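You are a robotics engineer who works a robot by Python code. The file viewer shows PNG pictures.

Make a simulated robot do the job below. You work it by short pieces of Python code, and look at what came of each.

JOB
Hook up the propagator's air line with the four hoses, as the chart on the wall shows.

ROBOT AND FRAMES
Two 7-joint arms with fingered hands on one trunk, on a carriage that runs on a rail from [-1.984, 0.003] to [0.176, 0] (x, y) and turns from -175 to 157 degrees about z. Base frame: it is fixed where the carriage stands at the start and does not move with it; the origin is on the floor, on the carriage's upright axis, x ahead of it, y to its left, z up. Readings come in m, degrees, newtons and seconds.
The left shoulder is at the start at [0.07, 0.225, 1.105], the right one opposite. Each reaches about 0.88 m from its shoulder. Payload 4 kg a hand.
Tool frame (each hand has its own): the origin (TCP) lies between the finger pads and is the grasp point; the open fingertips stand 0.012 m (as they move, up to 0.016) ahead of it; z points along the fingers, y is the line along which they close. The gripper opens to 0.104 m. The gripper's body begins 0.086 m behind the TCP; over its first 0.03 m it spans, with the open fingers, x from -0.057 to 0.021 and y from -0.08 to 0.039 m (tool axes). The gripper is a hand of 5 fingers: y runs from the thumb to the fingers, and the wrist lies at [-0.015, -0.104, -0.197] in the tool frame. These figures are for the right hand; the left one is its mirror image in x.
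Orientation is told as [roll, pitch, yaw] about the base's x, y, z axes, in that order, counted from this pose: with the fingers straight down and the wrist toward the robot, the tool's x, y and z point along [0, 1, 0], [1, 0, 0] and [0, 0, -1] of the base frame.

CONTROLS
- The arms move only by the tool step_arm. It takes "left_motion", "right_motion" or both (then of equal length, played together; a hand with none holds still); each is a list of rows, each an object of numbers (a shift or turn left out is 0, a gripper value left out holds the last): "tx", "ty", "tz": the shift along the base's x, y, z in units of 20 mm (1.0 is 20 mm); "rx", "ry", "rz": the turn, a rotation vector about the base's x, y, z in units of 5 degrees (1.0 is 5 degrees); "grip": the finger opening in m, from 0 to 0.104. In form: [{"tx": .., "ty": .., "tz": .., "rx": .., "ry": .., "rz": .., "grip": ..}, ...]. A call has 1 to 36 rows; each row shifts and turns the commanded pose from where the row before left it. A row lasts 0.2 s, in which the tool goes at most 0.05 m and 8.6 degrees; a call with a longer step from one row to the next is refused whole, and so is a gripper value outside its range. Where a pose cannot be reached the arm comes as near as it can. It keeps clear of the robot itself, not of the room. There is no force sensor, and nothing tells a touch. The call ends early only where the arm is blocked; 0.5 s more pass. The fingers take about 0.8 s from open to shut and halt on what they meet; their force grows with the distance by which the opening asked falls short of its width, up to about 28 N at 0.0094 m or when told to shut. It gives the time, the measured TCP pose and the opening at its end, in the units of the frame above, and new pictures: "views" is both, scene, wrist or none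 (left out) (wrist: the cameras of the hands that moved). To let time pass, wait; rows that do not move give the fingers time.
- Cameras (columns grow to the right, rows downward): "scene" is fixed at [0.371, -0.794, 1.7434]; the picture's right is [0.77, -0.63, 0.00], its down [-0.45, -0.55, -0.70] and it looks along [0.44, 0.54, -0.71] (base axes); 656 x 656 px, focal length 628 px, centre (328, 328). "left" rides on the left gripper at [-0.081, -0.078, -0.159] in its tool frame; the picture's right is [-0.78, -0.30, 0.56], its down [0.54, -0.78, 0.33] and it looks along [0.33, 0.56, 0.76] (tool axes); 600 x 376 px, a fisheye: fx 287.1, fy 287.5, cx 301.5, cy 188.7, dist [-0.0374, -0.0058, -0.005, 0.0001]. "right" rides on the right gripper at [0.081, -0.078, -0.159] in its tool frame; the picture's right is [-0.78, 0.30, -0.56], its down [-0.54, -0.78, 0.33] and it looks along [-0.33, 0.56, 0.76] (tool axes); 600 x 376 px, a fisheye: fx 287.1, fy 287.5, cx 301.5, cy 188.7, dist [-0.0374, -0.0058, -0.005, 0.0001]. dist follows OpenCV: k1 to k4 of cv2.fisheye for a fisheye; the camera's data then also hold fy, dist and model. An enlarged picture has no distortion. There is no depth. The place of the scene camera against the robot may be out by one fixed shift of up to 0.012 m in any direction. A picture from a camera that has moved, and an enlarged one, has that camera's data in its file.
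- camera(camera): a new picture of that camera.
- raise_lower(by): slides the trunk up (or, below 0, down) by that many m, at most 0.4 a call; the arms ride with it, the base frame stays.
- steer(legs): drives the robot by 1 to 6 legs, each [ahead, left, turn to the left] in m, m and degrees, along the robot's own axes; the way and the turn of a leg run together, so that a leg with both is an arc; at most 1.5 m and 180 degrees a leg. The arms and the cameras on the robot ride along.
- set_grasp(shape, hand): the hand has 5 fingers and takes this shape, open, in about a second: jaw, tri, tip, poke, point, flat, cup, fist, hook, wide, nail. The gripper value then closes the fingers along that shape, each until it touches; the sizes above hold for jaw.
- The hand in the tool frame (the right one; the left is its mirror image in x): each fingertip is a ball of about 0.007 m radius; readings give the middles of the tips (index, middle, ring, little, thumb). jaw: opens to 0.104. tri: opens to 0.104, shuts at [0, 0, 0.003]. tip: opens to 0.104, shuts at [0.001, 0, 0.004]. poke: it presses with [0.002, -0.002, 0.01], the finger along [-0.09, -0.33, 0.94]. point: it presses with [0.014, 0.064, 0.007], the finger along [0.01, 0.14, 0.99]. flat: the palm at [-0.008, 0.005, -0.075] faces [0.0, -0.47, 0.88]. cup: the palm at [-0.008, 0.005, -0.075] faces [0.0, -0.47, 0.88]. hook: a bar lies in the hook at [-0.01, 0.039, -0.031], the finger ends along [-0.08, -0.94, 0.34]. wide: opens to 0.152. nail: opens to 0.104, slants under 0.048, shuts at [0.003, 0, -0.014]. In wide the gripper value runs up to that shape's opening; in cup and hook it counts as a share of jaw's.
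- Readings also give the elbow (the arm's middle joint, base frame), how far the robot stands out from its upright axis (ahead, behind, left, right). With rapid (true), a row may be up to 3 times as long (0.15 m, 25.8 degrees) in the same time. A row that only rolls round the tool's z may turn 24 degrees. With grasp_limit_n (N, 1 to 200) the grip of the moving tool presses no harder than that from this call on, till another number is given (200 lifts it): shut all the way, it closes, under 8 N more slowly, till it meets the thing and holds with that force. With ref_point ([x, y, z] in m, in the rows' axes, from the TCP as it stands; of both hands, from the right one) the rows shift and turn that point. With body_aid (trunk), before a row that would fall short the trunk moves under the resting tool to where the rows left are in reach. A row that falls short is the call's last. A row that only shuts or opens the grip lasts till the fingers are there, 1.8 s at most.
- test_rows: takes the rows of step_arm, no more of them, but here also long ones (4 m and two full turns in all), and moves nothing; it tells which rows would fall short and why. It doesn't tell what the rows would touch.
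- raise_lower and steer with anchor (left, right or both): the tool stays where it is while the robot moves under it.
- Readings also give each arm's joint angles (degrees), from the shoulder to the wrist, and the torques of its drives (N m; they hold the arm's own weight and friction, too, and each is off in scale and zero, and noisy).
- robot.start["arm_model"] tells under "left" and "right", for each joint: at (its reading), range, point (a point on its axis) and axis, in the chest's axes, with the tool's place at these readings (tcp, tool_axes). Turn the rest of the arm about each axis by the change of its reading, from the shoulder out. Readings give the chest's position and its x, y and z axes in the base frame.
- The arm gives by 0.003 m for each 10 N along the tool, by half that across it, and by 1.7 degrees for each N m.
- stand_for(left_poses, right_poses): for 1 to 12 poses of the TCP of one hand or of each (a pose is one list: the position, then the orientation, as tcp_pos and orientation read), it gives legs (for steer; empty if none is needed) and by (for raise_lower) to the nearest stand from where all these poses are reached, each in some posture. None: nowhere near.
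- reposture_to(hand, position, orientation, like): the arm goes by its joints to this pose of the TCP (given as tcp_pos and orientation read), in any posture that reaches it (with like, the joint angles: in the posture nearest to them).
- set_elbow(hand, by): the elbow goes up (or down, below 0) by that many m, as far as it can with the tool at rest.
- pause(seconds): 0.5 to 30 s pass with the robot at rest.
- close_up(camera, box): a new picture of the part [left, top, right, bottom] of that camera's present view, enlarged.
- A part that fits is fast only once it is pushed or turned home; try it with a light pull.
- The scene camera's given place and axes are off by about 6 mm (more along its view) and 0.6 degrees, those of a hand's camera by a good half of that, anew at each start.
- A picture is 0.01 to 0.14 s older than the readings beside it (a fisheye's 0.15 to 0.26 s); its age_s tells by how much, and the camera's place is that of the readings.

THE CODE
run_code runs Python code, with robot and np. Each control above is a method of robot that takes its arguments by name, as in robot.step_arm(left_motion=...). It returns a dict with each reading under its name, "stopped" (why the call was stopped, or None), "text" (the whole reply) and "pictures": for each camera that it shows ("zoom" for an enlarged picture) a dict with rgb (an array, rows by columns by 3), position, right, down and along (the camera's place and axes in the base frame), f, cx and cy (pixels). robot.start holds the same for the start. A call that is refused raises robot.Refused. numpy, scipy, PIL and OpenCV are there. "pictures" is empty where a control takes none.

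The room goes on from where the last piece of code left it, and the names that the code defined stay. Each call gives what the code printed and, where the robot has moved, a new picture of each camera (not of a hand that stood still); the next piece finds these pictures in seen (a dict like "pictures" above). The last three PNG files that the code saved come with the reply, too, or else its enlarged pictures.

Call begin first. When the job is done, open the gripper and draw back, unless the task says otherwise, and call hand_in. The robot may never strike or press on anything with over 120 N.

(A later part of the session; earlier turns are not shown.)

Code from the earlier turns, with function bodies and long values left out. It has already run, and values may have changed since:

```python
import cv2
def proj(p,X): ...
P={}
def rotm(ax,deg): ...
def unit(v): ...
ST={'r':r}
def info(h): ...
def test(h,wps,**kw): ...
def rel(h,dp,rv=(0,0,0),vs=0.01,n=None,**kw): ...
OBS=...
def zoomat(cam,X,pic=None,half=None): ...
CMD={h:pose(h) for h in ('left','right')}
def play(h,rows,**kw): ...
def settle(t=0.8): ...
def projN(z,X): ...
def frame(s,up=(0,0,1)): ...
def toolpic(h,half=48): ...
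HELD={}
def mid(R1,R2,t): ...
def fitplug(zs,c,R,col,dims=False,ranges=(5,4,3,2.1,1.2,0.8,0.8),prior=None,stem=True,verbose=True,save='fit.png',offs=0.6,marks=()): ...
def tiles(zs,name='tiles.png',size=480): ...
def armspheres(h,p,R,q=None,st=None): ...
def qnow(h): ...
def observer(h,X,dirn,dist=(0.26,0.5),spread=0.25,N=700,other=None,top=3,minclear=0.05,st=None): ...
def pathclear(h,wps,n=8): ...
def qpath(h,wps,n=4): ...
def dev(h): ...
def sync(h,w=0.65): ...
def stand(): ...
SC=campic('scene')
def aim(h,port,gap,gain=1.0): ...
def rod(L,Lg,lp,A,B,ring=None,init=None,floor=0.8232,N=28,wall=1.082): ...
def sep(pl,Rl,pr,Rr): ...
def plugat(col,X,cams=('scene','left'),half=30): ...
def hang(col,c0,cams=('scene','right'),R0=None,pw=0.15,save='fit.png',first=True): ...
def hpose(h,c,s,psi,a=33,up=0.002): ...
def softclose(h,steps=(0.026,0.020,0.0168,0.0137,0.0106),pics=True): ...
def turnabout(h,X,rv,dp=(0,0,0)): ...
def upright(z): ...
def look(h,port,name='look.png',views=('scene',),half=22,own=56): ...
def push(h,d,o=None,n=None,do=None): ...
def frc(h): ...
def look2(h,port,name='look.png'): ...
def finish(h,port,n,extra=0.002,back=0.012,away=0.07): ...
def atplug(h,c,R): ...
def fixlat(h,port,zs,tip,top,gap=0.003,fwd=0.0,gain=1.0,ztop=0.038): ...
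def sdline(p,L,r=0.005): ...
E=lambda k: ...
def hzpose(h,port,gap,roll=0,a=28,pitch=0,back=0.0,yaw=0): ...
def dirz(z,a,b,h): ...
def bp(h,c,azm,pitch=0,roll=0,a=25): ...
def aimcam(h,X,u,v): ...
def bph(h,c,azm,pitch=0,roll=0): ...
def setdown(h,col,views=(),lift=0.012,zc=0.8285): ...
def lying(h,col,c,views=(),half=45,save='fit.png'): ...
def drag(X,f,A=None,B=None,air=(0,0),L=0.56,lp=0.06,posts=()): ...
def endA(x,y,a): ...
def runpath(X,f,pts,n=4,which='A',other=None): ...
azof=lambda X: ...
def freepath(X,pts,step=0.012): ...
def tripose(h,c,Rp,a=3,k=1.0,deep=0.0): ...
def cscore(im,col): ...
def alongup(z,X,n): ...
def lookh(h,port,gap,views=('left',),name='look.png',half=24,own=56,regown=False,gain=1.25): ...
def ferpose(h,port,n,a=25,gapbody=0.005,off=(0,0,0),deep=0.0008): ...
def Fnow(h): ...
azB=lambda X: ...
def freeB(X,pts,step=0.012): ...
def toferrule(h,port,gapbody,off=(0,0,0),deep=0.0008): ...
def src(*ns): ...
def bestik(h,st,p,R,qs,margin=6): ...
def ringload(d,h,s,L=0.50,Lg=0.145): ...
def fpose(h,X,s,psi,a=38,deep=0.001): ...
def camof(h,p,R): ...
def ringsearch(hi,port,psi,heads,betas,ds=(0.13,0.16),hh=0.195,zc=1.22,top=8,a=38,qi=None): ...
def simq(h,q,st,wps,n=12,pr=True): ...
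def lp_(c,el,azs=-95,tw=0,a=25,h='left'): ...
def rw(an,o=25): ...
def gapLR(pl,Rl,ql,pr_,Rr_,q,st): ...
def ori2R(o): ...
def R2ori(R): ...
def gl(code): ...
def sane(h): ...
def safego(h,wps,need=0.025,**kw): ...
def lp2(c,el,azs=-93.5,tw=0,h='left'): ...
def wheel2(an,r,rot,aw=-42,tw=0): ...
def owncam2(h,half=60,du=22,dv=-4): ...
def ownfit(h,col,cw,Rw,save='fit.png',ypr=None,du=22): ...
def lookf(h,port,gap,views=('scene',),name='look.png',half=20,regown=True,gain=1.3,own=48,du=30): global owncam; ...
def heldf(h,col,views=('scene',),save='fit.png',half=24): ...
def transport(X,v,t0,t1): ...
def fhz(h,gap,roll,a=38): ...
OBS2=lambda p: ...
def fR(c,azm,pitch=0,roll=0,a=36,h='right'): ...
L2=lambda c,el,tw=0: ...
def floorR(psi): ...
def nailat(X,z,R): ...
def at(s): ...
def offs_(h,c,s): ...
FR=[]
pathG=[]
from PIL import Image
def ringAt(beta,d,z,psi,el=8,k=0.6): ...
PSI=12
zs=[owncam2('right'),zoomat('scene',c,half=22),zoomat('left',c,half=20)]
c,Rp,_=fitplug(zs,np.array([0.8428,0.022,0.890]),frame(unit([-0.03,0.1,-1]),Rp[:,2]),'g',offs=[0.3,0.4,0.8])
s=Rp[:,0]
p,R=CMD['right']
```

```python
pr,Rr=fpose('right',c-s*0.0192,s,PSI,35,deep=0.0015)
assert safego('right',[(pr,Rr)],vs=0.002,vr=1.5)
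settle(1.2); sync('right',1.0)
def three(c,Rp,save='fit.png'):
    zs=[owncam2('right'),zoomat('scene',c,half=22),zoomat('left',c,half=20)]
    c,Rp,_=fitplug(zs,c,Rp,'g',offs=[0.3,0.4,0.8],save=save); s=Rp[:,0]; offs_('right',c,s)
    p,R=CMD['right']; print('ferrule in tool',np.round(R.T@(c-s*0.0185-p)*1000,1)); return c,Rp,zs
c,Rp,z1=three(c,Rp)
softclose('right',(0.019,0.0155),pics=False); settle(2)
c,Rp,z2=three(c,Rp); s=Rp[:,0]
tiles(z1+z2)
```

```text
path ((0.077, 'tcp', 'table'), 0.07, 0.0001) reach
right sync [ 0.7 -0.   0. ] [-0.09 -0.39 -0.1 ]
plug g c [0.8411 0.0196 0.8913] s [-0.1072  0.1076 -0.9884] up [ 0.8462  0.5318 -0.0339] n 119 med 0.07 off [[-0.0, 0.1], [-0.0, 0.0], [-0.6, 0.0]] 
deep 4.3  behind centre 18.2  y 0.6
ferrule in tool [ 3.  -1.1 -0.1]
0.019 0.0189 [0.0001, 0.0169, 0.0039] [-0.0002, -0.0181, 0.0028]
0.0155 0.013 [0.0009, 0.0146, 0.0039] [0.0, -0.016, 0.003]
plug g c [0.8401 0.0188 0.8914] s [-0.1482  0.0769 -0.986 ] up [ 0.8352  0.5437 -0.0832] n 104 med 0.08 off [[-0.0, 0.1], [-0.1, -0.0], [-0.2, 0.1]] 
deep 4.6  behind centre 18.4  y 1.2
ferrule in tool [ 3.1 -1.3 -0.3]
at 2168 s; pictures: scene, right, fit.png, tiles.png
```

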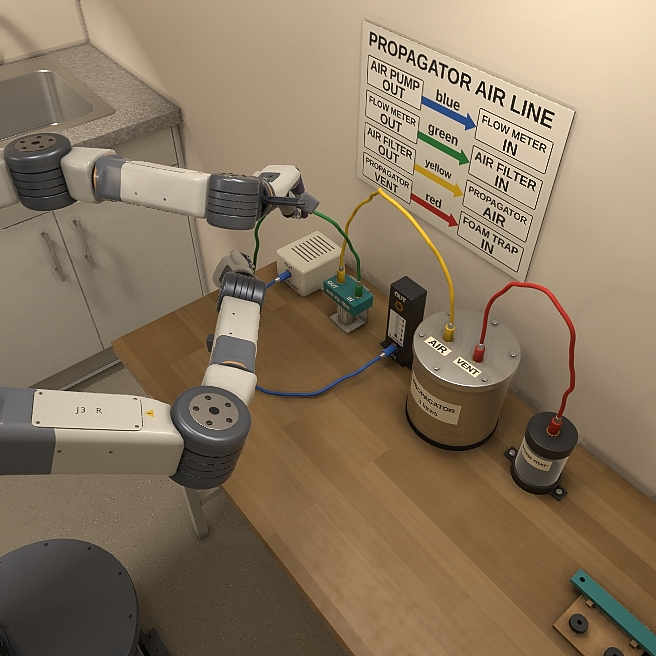

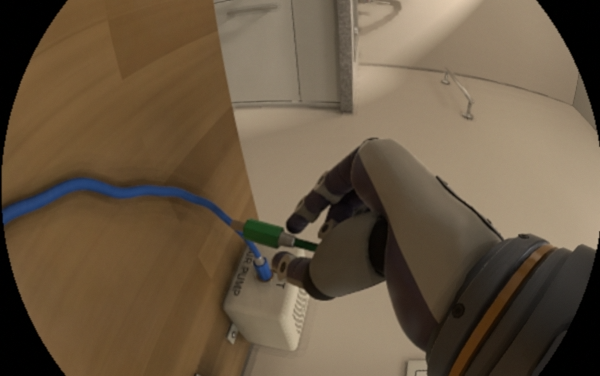

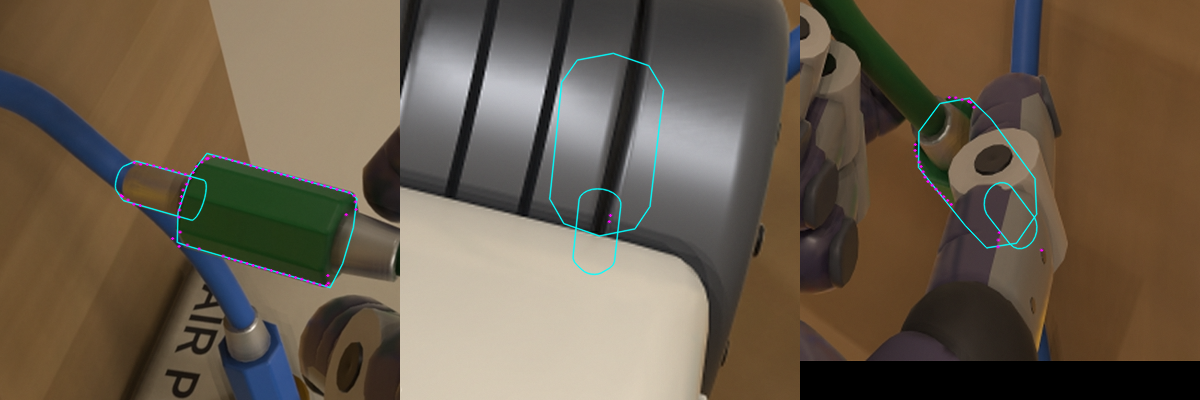

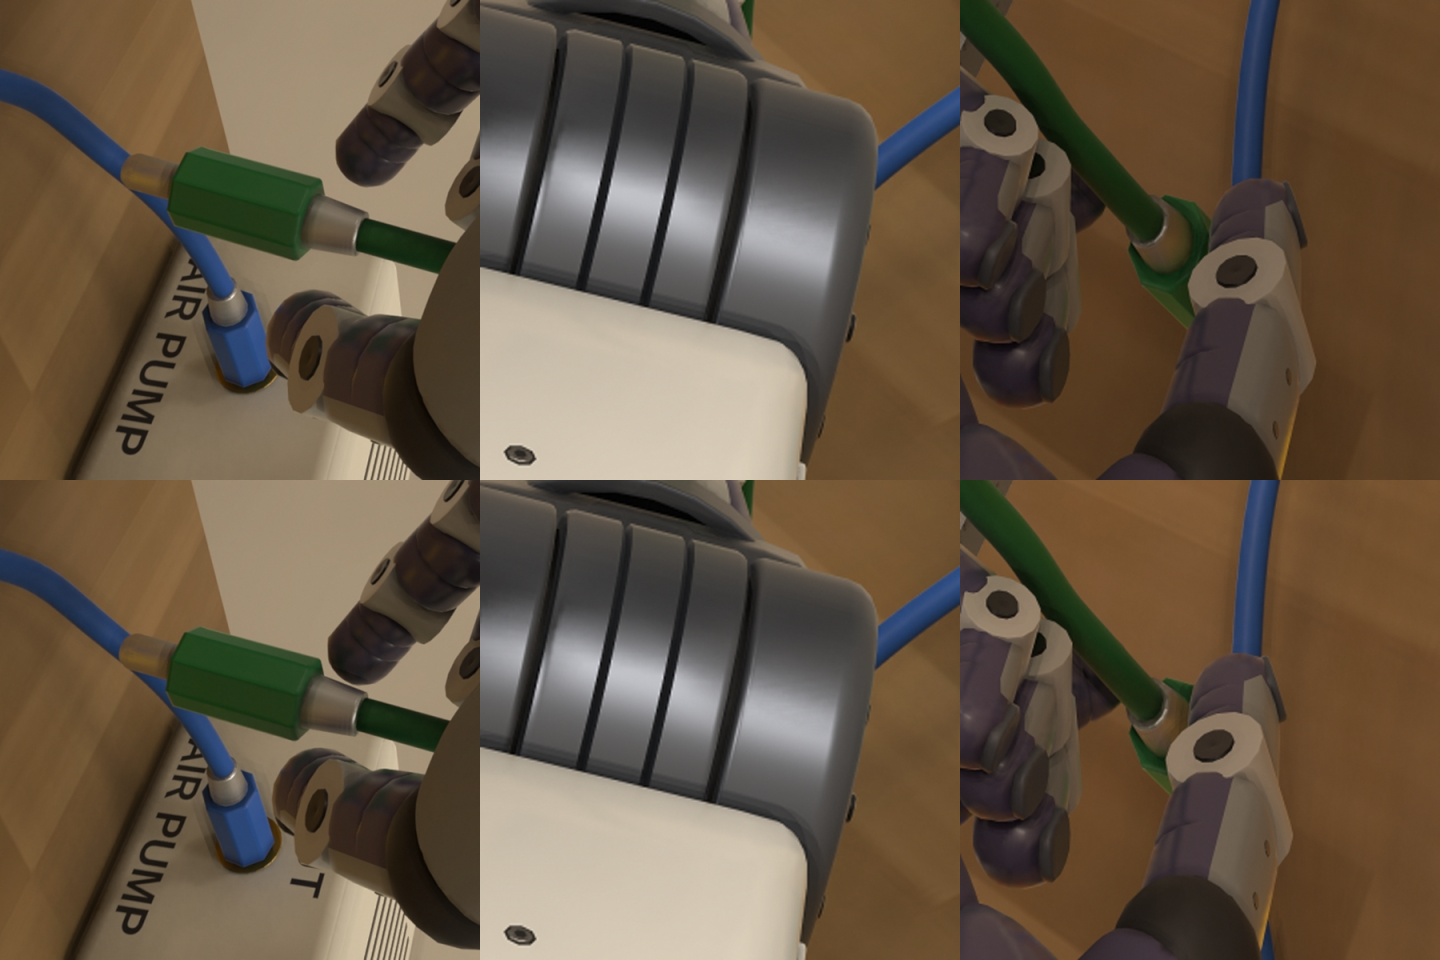

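```python
p,R=CMD['right']; ft=np.array(ST['r']['right_fingertips'])
z=zoomat('left',c-s*0.0185,half=14); im=cv2.convertScaleAbs(cv2.resize(z['rgb'],(800,800),interpolation=cv2.INTER_CUBIC),alpha=1.8); k=800/z['rgb'].shape[0]
ppm=z['f']/((c-z['position'])@z['along'])/1000*k
T=lambda X:tuple(int(a) for a in np.round(projN(z,X)*k))
for t in ([0.0008,0.015,0.004],[0,-0.0158,0.003]): cv2.circle(im,T(p+R@np.array(t)),int(7*ppm),(0,255,255),1); cv2.circle(im,T(p+R@np.array(t)),3,(0,255,255),-1)
def circ3(X,ax,r):
    F=frame(ax,[1,0,0]); return np.array([T(X+r*(F[:,1]*np.cos(a)+F[:,2]*np.sin(a))) for a in np.linspace(0,6.283,30)],'i4')
for cc,col in ((c,(255,0,255)),(np.array([0.8418,0.0207,0.8903]),(255,255,0))):
    cv2.polylines(im,[circ3(cc-s*0.0235,s,0.0042)],True,col,1); cv2.polylines(im,[circ3(cc-s*0.0125,s,0.0056)],True,col,1)
Image.fromarray(im).save('ov.png'); print(z['position'],unit(c-z['position']),R.T@unit(c-z['position']),ppm)
print(R.T@(np.array([0.8418,0.0207,0.8903])-s*0.0185-p)*1000)
```

```text
[ 0.825  -0.2013  1.2274] [ 0.0376  0.5474 -0.836 ] [0.5462 0.4398 0.7129] 9.073991795487764
[2.5658 0.1369 1.9957]
at 2168 s; pictures: ov.png
```

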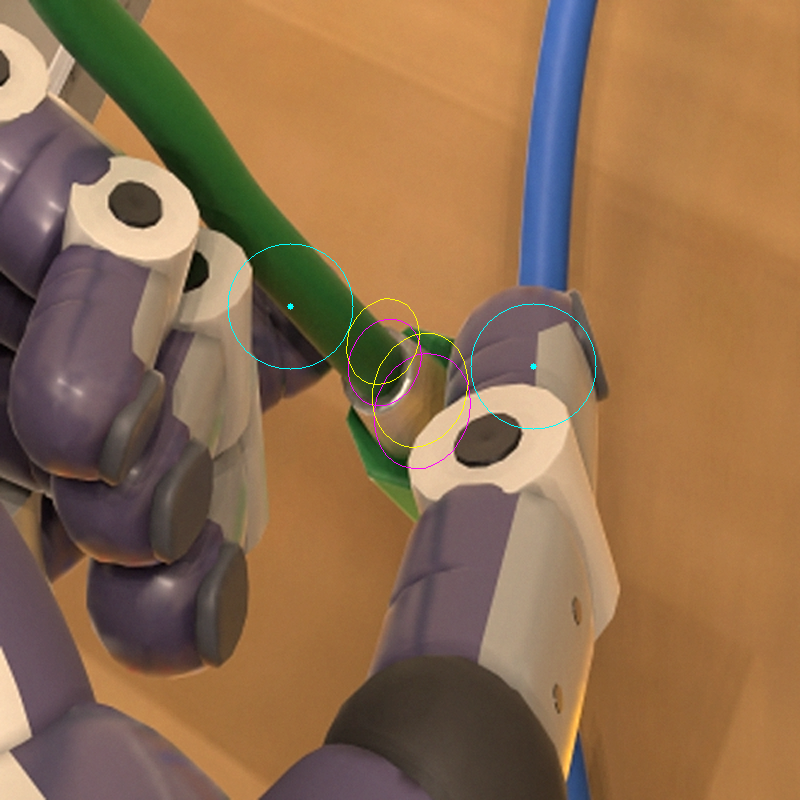

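```python
nn,d=offs_('right',c,s)
rel('right',-nn*0.0022-s*0.0007,n=3); settle(1.2); sync('right',1.0)
def two(c,Rp,save='fit.png'):
    zs=[owncam2('right'),zoomat('left',c,half=20)]
    c,Rp,_=fitplug(zs,c,Rp,'g',offs=[0.3,0.5],save=save); s=Rp[:,0]; offs_('right',c,s)
    p,R=CMD['right']; print('ferrule in tool',np.round(R.T@(c-s*0.0185-p)*1000,1)); return c,Rp,zs
c,Rp,z1=two(c,Rp); s=Rp[:,0]
softclose('right',(0.012,),pics=False); settle(1)
c,Rp,z2=two(c,Rp); s=Rp[:,0]
tiles(z1+[toolpic('right')]+z2)
```

```text
deep 4.6  behind centre 18.4  y 1.2
right sync [ 0.2 -1.1 -0.5] [ 0.01 -0.02 -0.07]
plug g c [0.84   0.0178 0.8912] s [-0.1756  0.0555 -0.9829] up [ 0.8246  0.5537 -0.116 ] n 96 med 0.06 off [[-0.1, 0.1], [-0.4, 0.0]] 
deep 2.1  behind centre 18.9  y 1.1
ferrule in tool [ 2.  -0.9  2. ]
0.012 0.0107 [0.0009, 0.0146, 0.0039] [-0.0003, -0.0149, 0.0033]
plug g c [0.8402 0.018  0.8912] s [-0.1643  0.0654 -0.9842] up [ 0.83    0.5483 -0.1021] n 92 med 0.05 off [[-0.1, 0.1], [-0.5, -0.0]] 
deep 2.2  behind centre 18.8  y 0.9
ferrule in tool [ 2.  -0.8  1.9]
at 2173 s; pictures: scene, fit.png, tiles.png
```

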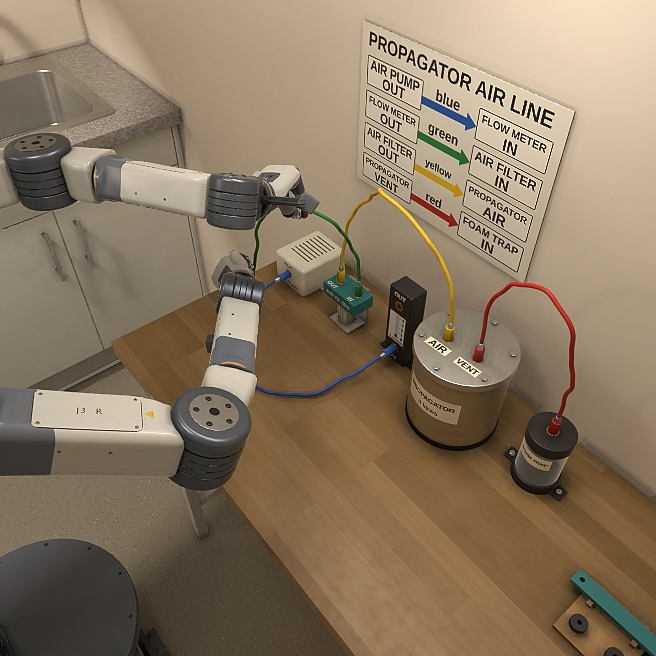

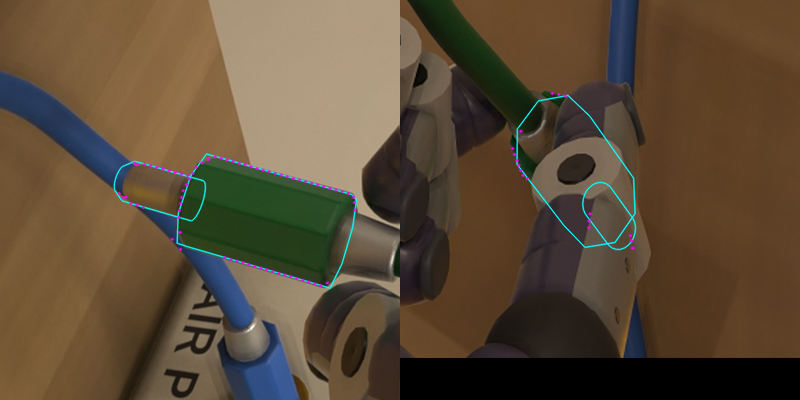

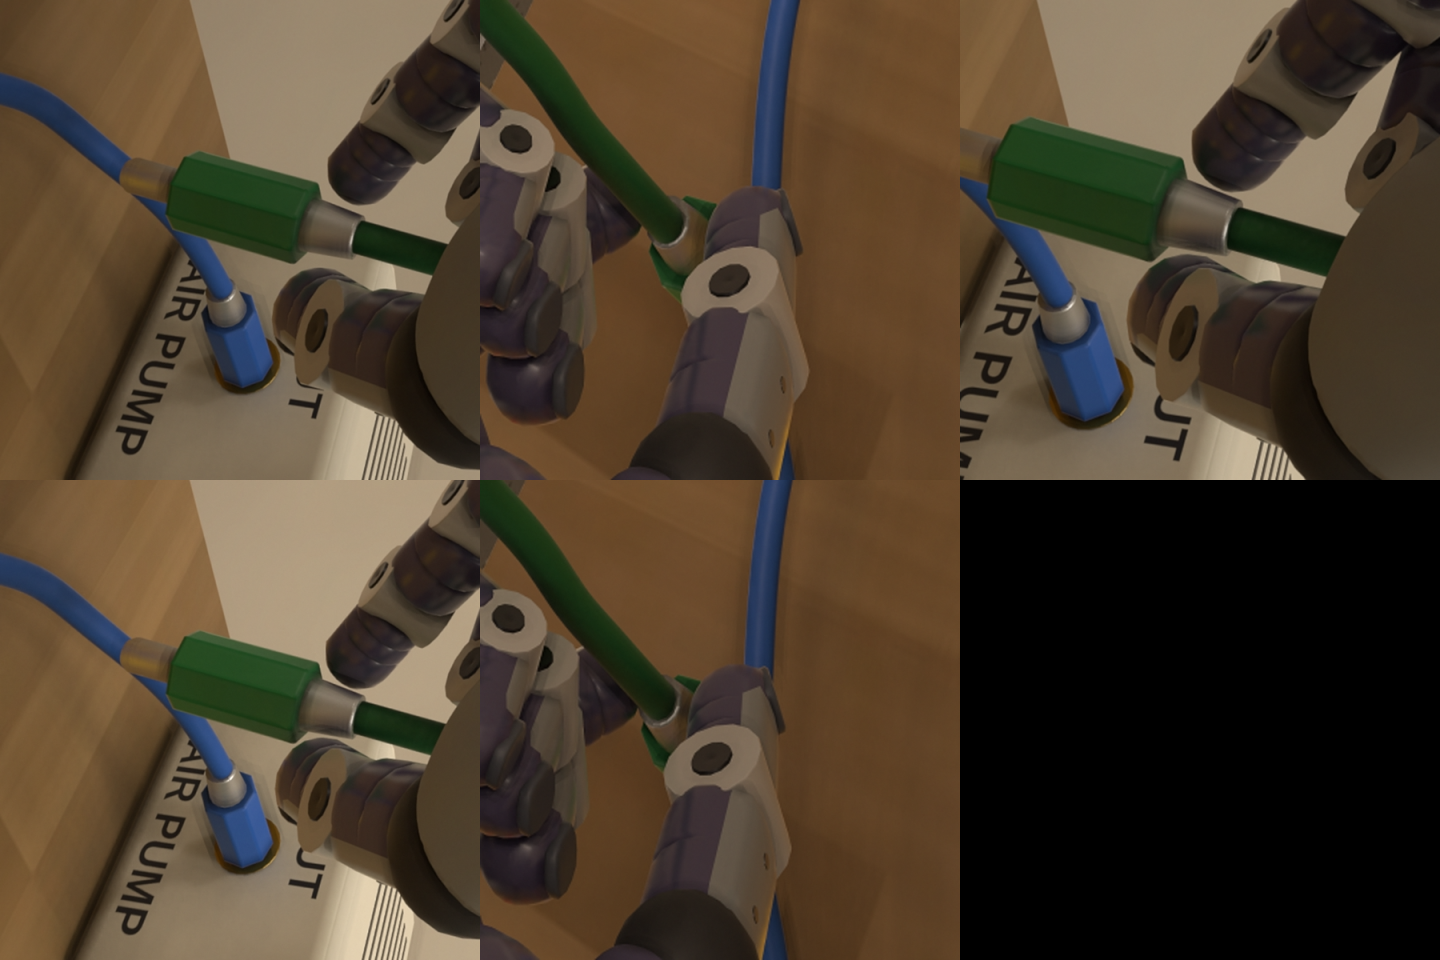

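```python
p,R=CMD['right']; HELD['right']=(R.T@(c-p),R.T@Rp)
zs=[]
for g in (0.0088,0.0055,0.0024):
    zs+=softclose('right',(g,)); zs.append(zoomat('left',c-s*0.0185,half=16))
tiles([zs[i] for i in (0,2,4,1,3,5)],size=400)
c,Rp=heldf('right','g',views=('left',),save='fit.png')
```

```text
0.0088 0.0077 [0.0011, 0.0118, 0.0042] [0.0007, -0.0135, 0.0032]
0.0055 0.0042 [0.0011, 0.0092, 0.0036] [-0.0003, -0.0106, 0.0027]
0.0024 0.0007 [0.0013, 0.0097, 0.0046] [-0.0009, -0.0108, 0.0026]
ferrule [ 2.  -0.2  4.9] tilt 30.1 side -6.1 s [-0.215 -0.053 -0.975]
at 2178 s; pictures: scene, right, tiles.png, fit.png
```

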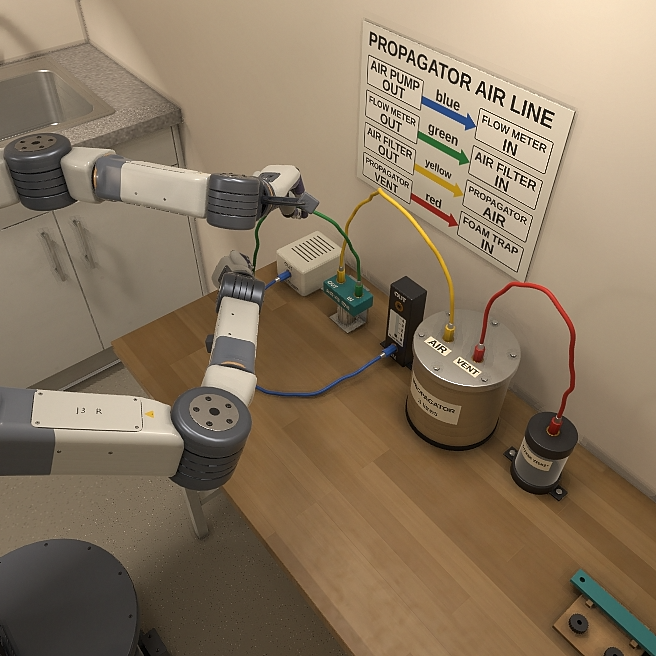

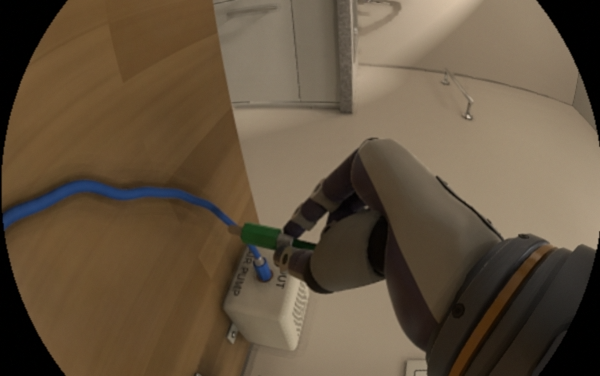

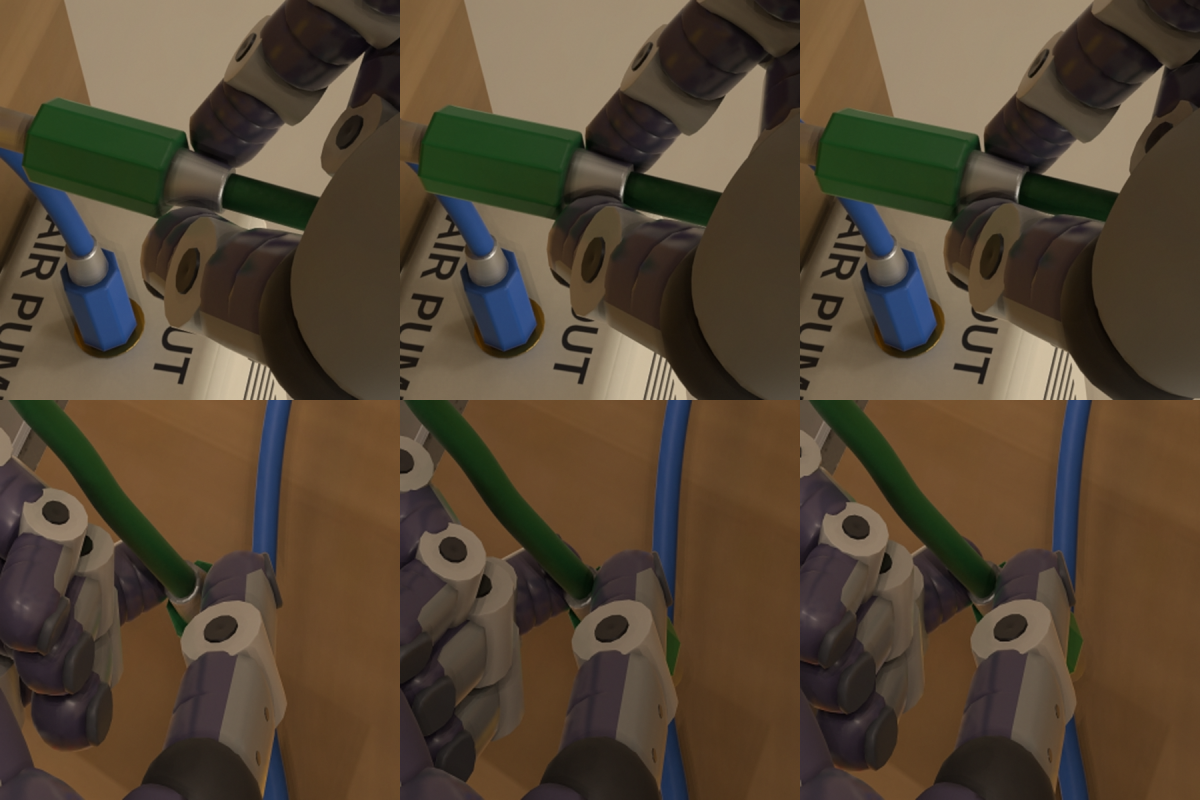

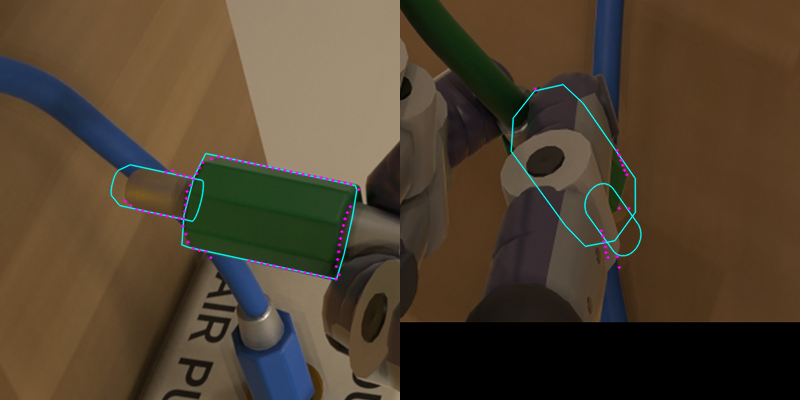

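```python
w=[fpose('right',[0.81,-0.008,0.918],unit([-0.08,0.03,-1]),13,35),pathG[0]]
qpath('right',w)
assert safego('right',w,vs=0.004,vr=1.2)
settle(1.5); info('right'); sync('right',1.0)
HELD['right']=(HELD['right'][0],rotm([0,1,0],-6)@HELD['right'][1])
print(HELD['right'][1][:,0])
c,Rp=heldf('right','g',views=('scene','left'),save='fit.png')
```

```text
q [  58.   36.  -75.   93. -111.   25.  112.] e 0.0001
  q [  47.   40.  -63.  103. -116.   31.  108.] e 0.0001
path ((0.078, 'tcp', 'table'), 0.075, 0.0001) reach
right [0.7731, -0.0308, 0.9299] [-53.3, 0.1, 105.7] open 0.0016 q [62.2, 43.5, -83.3, 102.7, -117.3, 20.8, 119.5] elb [0.4864, -0.4412, 1.1105] chest [0.1769, 0.0, 1.2307] 1.2
right sync [0.3 2.5 0.4] [-0.28  0.59  0.48]
[ 0.8038 -0.1067  0.5852]
ferrule [ 2.5 -0.2  4.9] tilt 31.1 side -1.7 s [-0.085 -0.057 -0.995]
at 2185 s; pictures: scene, right, fit.png
```

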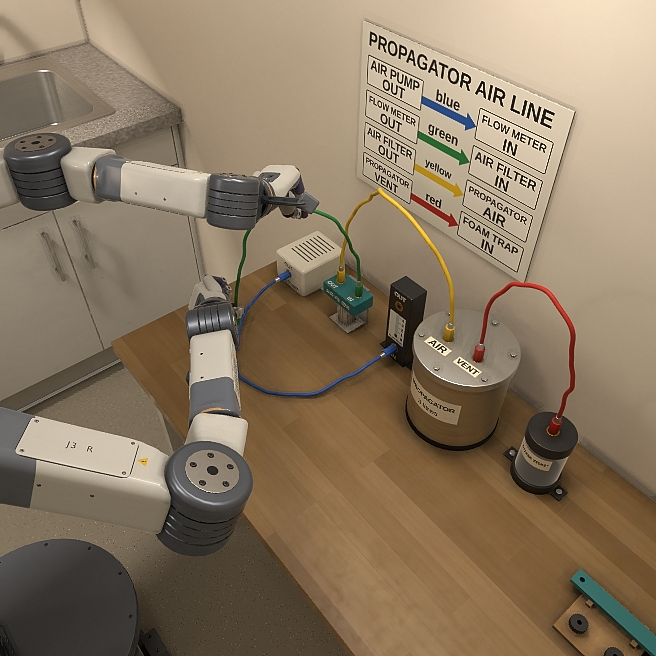

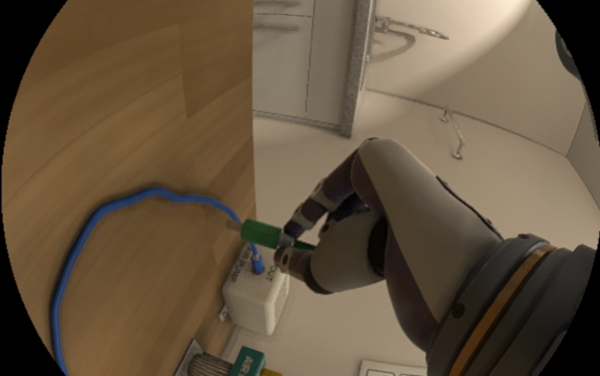

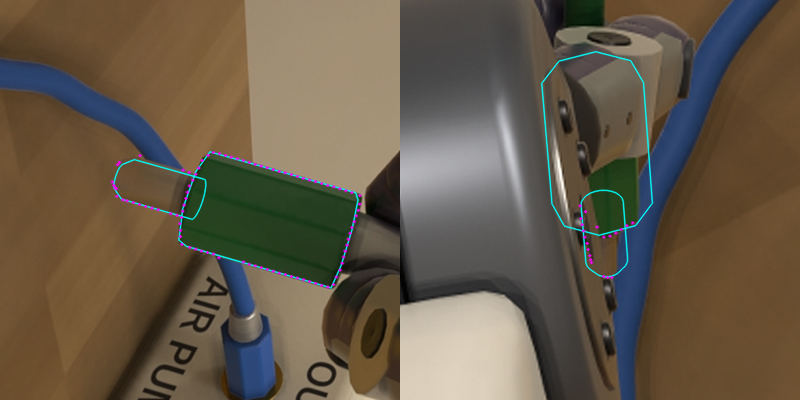

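```python
pl,Rl=CMD['left']
w=[(pl-Rl[:,2]*0.07,Rl)]
print(pathclear('left',w), 'every row is in reach' in test('left',w)); qpath('left',w)
play('left',[{'grip':g} for g in (0.006,0.012,0.02,0.03,0.04,0.05,0.06)]+[{},{}]); settle(1.5)
Image.fromarray(robot.camera(camera='left')['pictures']['left']['rgb']).save('l0.png')
assert safego('left',w,vs=0.006)
settle(1.5); info('left')
c,Rp=heldf('right','g',views=('scene',),save='fit.png')
```

```text
((0.092, 'tcp', 'yellow'), 0.094, 0.0001) True
  q [  97.  -14.  -86.   55.   32. -100.   98.] e 0.0001
path ((0.092, 'tcp', 'yellow'), 0.094, 0.0001) reach
left [0.869, -0.0802, 1.1707] [-8.5, -24.2, 38.3] open 0.0586 q [97.7, -13.6, -87.1, 54.9, 33.4, -99.9, 98.3] elb [0.5662, 0.1337, 1.2735] chest [0.1755, -0.0006, 1.2289] 1.2
ferrule [2.3 0.  4.8] tilt 28.8 side -6.4 s [-0.099 -0.147 -0.984]
at 2195 s; pictures: scene, left, l0.png, fit.png
```

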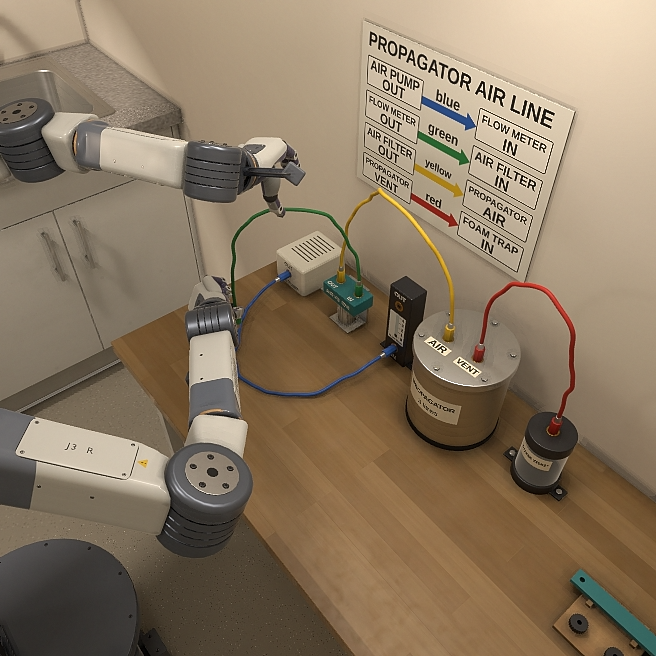

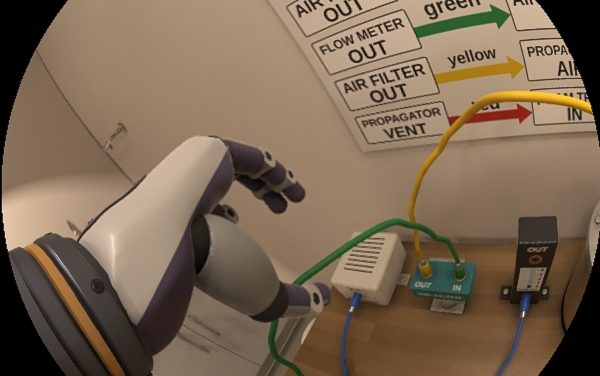

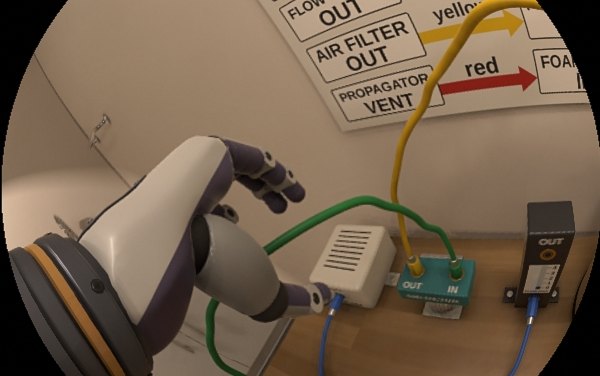

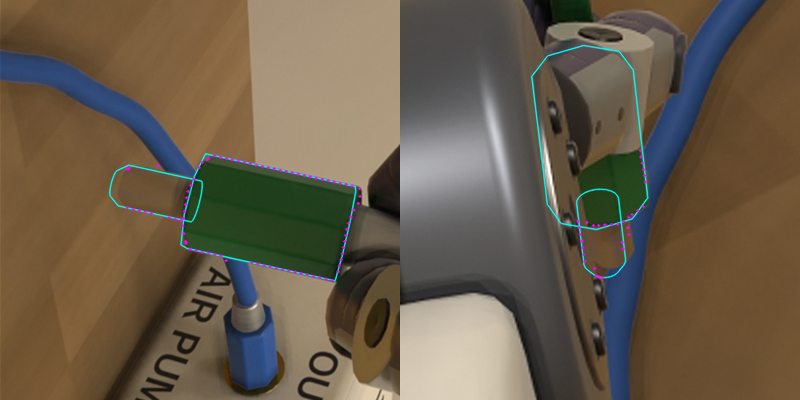

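```python
pl,Rl=CMD['left']
assert safego('left',[(pl-Rl[:,2]*0.05+[0,0.0,0.01],Rl)],vs=0.01)
settle(0.5)
print(list(OBS))
st=stand(); pf,Rf=aim('right','flowOUT',0.015) if False else pathG[-1]
qs=simq('right',qnow('right'),st,[CMD['right']]+pathG[1:])
oth=armspheres('right',pf,Rf,qs[-1],st)
ob=observer('left',P['flowOUT']+[-0.015,0,0],[-0.25,0.93,0.25],dist=(0.28,0.5),other=oth,top=6,N=900)
```

```text
path ((0.13, 'tcp', 'yellow'), 0.144, 0.0001) reach
['table', 'wall', 'prop', 'flow', 'filt', 'pump', 'foam', 'yellow', 'red']
  q [  51.   41.  -69.  102. -115.   29.  110.] e 0.0001
  q [ 65.  45. -72.  91. -79.  63.  56.] e 0.0000 elb [ 0.49 -0.45  1.13]
  q [ 85.  36. -94.  76. -82.  89.  29.] e 0.0000 elb [ 0.54 -0.4   1.21]
  q [  94.   27. -111.   71.  -99.   92.    4.] e 0.0000 elb [ 0.56 -0.36  1.24]
  q [  93.   27. -113.   74. -121.   84.  -10.] e 0.0000 elb [ 0.56 -0.35  1.24]
  q [  91.   27. -110.   68. -126.   75.  -21.] e 0.0000 elb [ 0.56 -0.35  1.23]
cost 0.79 [ 0.846 -0.083  1.036] [ 143.   75. -108.] q [ 49.   8. -36.  70.  81. -62. 138.] dir [-0.24  0.93  0.27] L 0.38 clear 0.112 other 0.053
cost 0.82 [ 0.856 -0.138  0.969] [ 42.  77. 141.] q [ 65.  -4. -49.  40.  80. -72. 129.] dir [-0.15  0.93  0.33] L 0.28 clear 0.087 other 0.057
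cost 0.83 [ 0.874 -0.082  1.003] [-176.   78.  -71.] q [ 51.   6. -38.  58.  85. -58. 119.] dir [-0.17  0.96  0.23] L 0.36 clear 0.082 other 0.082
cost 0.84 [ 0.851 -0.114  0.977] [-98.  45. -13.] q [ 51.   6. -47.  54.  97. -45.  65.] dir [-0.29  0.9   0.33] L 0.33 clear 0.070 other 0.073
cost 0.85 [ 0.855 -0.079  0.982] [-126.   68.  -31.] q [ 49.   7. -40.  57.  92. -55.  94.] dir [-0.2   0.95  0.22] L 0.36 clear 0.079 other 0.093
cost 0.86 [ 0.841 -0.078  0.976] [-99.  65. -13.] q [ 53.   9. -44.  57.  89. -59.  90.] dir [-0.21  0.93  0.3 ] L 0.35 clear 0.085 other 0.097
at 2198 s; pictures: scene, left
```

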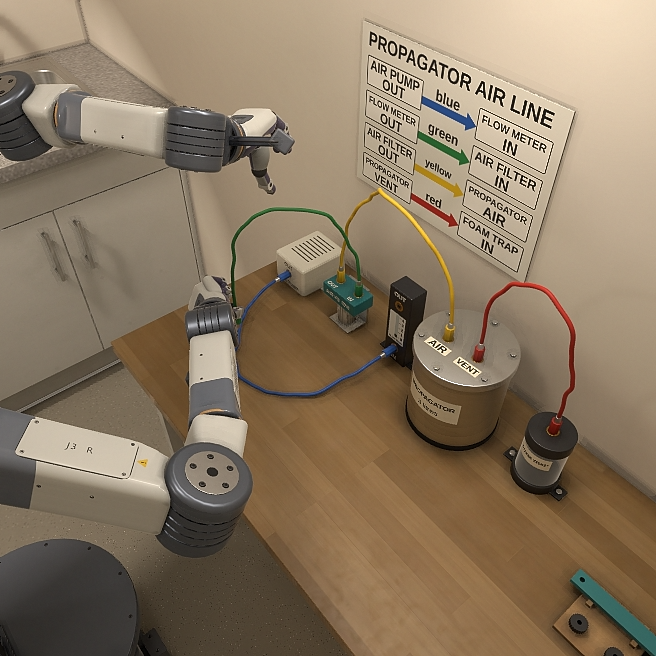

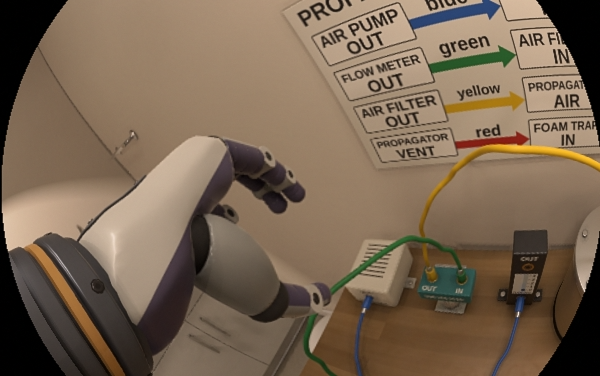

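```python
A=(P['filtIN']+[0,0,0.036],[0,0,1])
Xs=[]; init=[A[0],A[0]+[-0.02,0.01,0.12],(A[0]+FR[0][0])/2+[0,0,0.19],FR[0][0]+[0.01,0,0.12],FR[0][0]]
for (e,sd,fd),(pp,RR),q in zip(FR,pathG,qs):
    X_,M=rod(0.50,0.145,0.06,A,(e,-sd),init=init,N=20); init=X_; Xs.append(X_)
    sc,sr=armspheres('right',pp,RR,q,st); dd=(np.linalg.norm(X_[:-4,None]-sc[None],axis=-1)-sr[None]).min()
    print(np.round(X_[[4,8,10,12,16]],3).tolist(),M,'hand %.3f'%dd)
z=robot.camera(camera='scene')['pictures']['scene']; im=cv2.resize(z['rgb'],(1312,1312))
for X_ in (Xs[0],Xs[2],Xs[-1]): cv2.polylines(im,[np.array([np.array(proj(SC,x))*2 for x in X_],'i4')],False,(0,255,255),1,cv2.LINE_AA)
Image.fromarray(im[300:900,350:950]).save('ov.png')
GL=Xs[-1]
OBS['green']=lambda x,GL=GL: np.linalg.norm(GL-np.array(x),axis=1).min()-0.02
ob=observer('left',P['flowOUT']+[-0.015,0,0],[-0.25,0.93,0.25],dist=(0.36,0.52),other=oth,top=6,N=1200,minclear=0.06)
```

```text
[[0.98, -0.127, 1.046], [0.919, -0.099, 1.117], [0.875, -0.078, 1.125], [0.832, -0.059, 1.109], [0.782, -0.035, 1.029]] [array([-0.3, -0.7,  0. ]), array([-0.2, -0.4, -0. ])] hand 0.040
[[0.98, -0.112, 1.044], [0.919, -0.068, 1.106], [0.873, -0.052, 1.111], [0.826, -0.047, 1.096], [0.768, -0.075, 1.023]] [array([-4.5, -0.6,  0. ]), array([-2.3,  0.5, -0.5])] hand 0.043
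[[0.968, -0.1, 1.036], [0.893, -0.05, 1.073], [0.844, -0.042, 1.068], [0.8, -0.053, 1.049], [0.76, -0.122, 0.995]] [array([-8.1, -3.7,  0. ]), array([-3.3, -0.4, -1.7])] hand 0.046
[[0.955, -0.099, 1.03], [0.867, -0.061, 1.047], [0.82, -0.064, 1.034], [0.782, -0.089, 1.013], [0.775, -0.176, 0.973]] [array([-9.1, -7.5,  0. ]), array([-2.2, -1.9, -2.9])] hand 0.049
[[0.947, -0.102, 1.026], [0.854, -0.077, 1.035], [0.809, -0.09, 1.018], [0.781, -0.123, 0.994], [0.806, -0.209, 0.964]] [array([-8.7, -9.9,  0. ]), array([-0.6, -2.7, -3.4])] hand 0.050
[[0.945, -0.107, 1.027], [0.849, -0.093, 1.035], [0.808, -0.113, 1.016], [0.79, -0.151, 0.99], [0.838, -0.226, 0.961]] [array([ -7.7, -10.5,   0. ]), array([ 0. , -3.4, -2.3])] hand 0.048
cost 0.98 [ 0.857 -0.002  0.968] [-100.   57.   -3.] q [ 46.  20. -44.  68.  90. -46.  90.] dir [-0.23  0.95  0.23] L 0.43 clear 0.063 other 0.158
cost 1.04 [ 0.818 -0.001  0.972] [-95.  58. -19.] q [ 51.  18. -43.  60.  99. -66.  72.] dir [-0.21  0.94  0.26] L 0.42 clear 0.063 other 0.150
cost 1.05 [0.837 0.06  0.98 ] [-90.  73.  13.] q [ 45.  28. -41.  80.  81. -58. 117.] dir [-0.23  0.95  0.23] L 0.50 clear 0.109 other 0.195
cost 1.05 [ 0.785 -0.009  0.98 ] [-102.   56.  -27.] q [ 46.  20. -41.  68. 101. -65.  72.] dir [-0.27  0.93  0.25] L 0.42 clear 0.061 other 0.141
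cost 1.05 [0.911 0.013 1.004] [-94.  42.   2.] q [ 53.  18. -47.  59.  96. -40.  73.] dir [-0.17  0.93  0.32] L 0.45 clear 0.064 other 0.164
cost 1.06 [0.836 0.022 0.947] [-74.  31.  -6.] q [ 53.  24. -54.  64. 100. -49.  49.] dir [-0.29  0.91  0.29] L 0.43 clear 0.078 other 0.186
at 2198 s; pictures: ov.png
```

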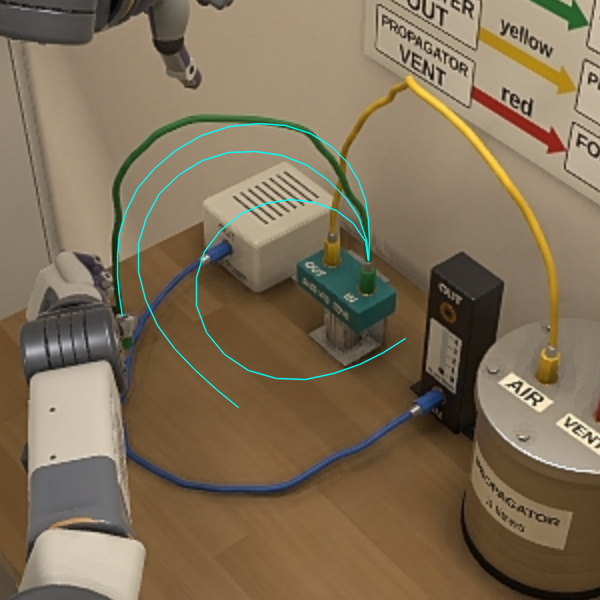

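```python
OBSV=ob[2]
pl,Rl=CMD['left']
Rl2=rotm([0,0,1],-25)@Rl
assert safego('left',[(pl+[-0.03,0.08,0.02],mid(Rl,Rl2,0.4)),(np.array([0.78,0.16,1.20]),Rl2)],vs=0.02)
settle(0.5); info('left')
_g=OBS.pop('green')
assert safego('right',pathG[1:3],vs=0.005,vr=1.6)
settle(1.2); info('right'); sync('right',1.0)
c,Rp=heldf('right','g',views=('scene','left'),save='fit.png')
```

```text
path ((0.157, 'tcp', 'green'), 0.178, 0.0001) reach
left [0.7815, 0.1584, 1.2011] [-8.7, -24.4, 13.8] open 0.0586 q [101.9, 44.6, -85.3, 117.1, 43.0, -83.6, 86.7] elb [0.4859, 0.4538, 1.2855] chest [0.1761, 0.0007, 1.2306] 1.2
path ((0.096, 'tcp', 'table'), 0.231, 0.0001) reach
right [0.7872, -0.2045, 0.9428] [-6.7, 26.5, -171.7] open 0.0016 q [86.4, 36.1, -95.8, 75.2, -80.5, 87.9, 27.8] elb [0.54, -0.4027, 1.2131] chest [0.1759, -0.0, 1.2319] 1.2
right sync [ 2.2 -1.6  1.3] [ 0.18 -0.1   0.04]
ferrule [ 3.  -0.   4.2] tilt 31.1 side -3.4 s [ 0.436 -0.734 -0.521]
at 2215 s; pictures: scene, right, left, fit.png
```

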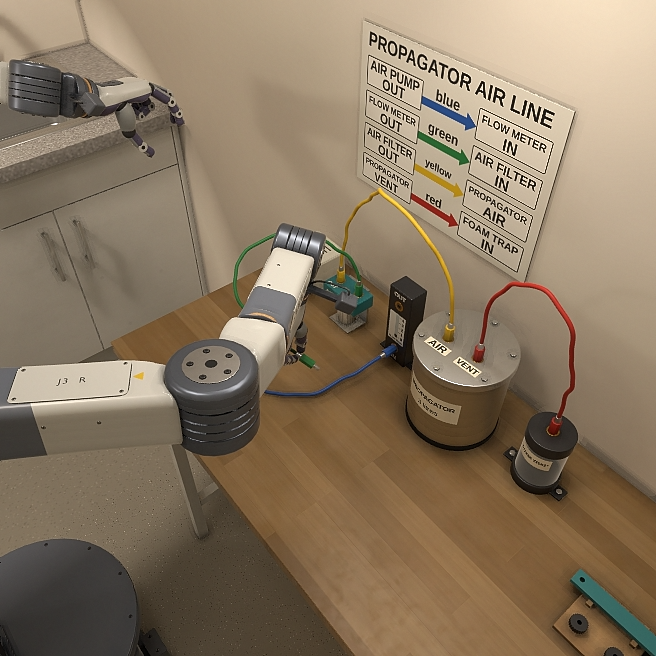

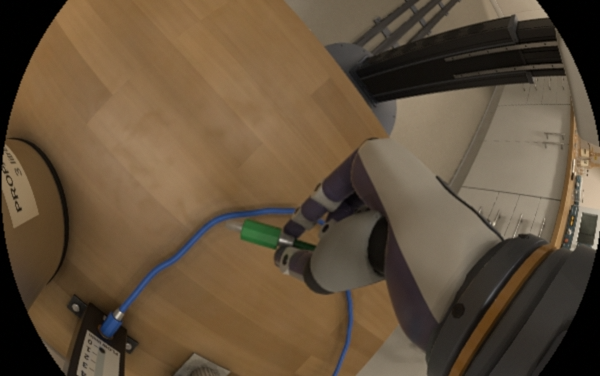

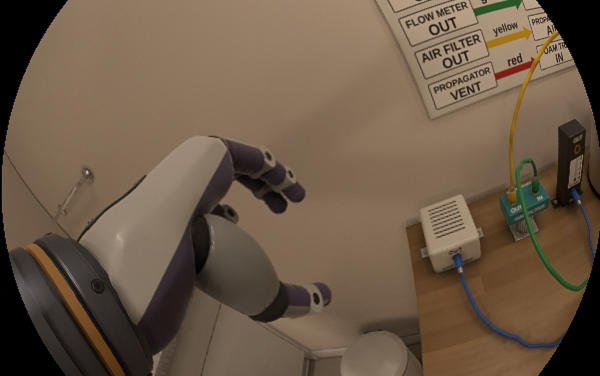

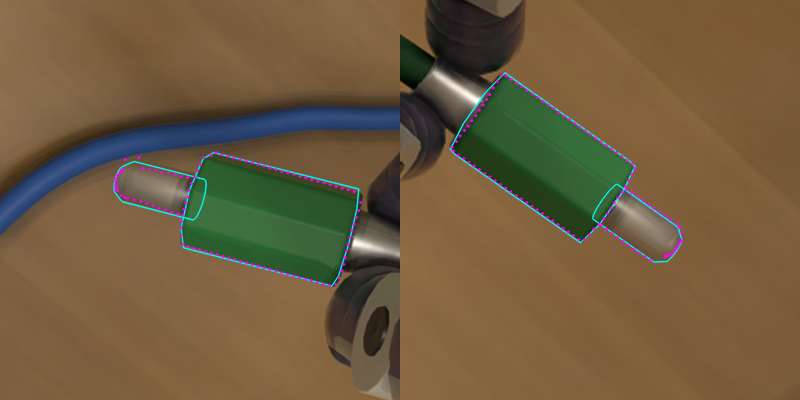

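```python
assert safego('right',pathG[3:5],vs=0.005,vr=1.6)
settle(1.2); info('right'); sync('right',1.0)
c,Rp=heldf('right','g',views=('scene',),save='fit.png')
OBS['green']=_g
_,pO,RO,qO=OBSV[:4]
w=[(np.array([0.80,0.16,1.10]),mid(CMD['left'][1],RO,0.55)),(pO+[0,0.03,0.02],RO),(pO,RO)]
qpath('left',w); print(pathclear('left',w)); t=test('left',w); print('every row is in reach' in t, t['text'][:300])
```

```text
path ((0.061, 'pip1', 'prop'), 0.233, 0.0) reach
right [0.8966, -0.2513, 0.9624] [33.9, 9.6, -101.1] open 0.0016 q [94.2, 26.3, -115.6, 73.3, -119.1, 82.5, -8.9] elb [0.5661, -0.3509, 1.2459] chest [0.1759, -0.0, 1.2319] 1.2
right sync [ 1.1 -0.6 -3. ] [-0.    0.31 -0.37]
ferrule [ 3.  -0.2  3.8] tilt 30.1 side -1.9 s [ 0.982 -0.172  0.072]
  q [ 81.  51. -73. 100.  75. -66. 108.] e 0.0000
  q [ 57.  39. -60.  82.  98. -48. 116.] e 0.0000
  q [ 53.  34. -57.  80.  92. -48. 118.] e 0.0000
((0.109, 'pip1', 'pump'), 0.185, 0.0)
True every row is in reach
left fingertips at the last pose, as now bent (base frame): [[0.858, 0.06, 0.948], [0.842, 0.057, 0.943], [0.8, 0.107, 0.98], [0.788, 0.111, 0.978], [0.827, 0.054, 1.017]]
at 2227 s; pictures: scene, right, fit.png
```

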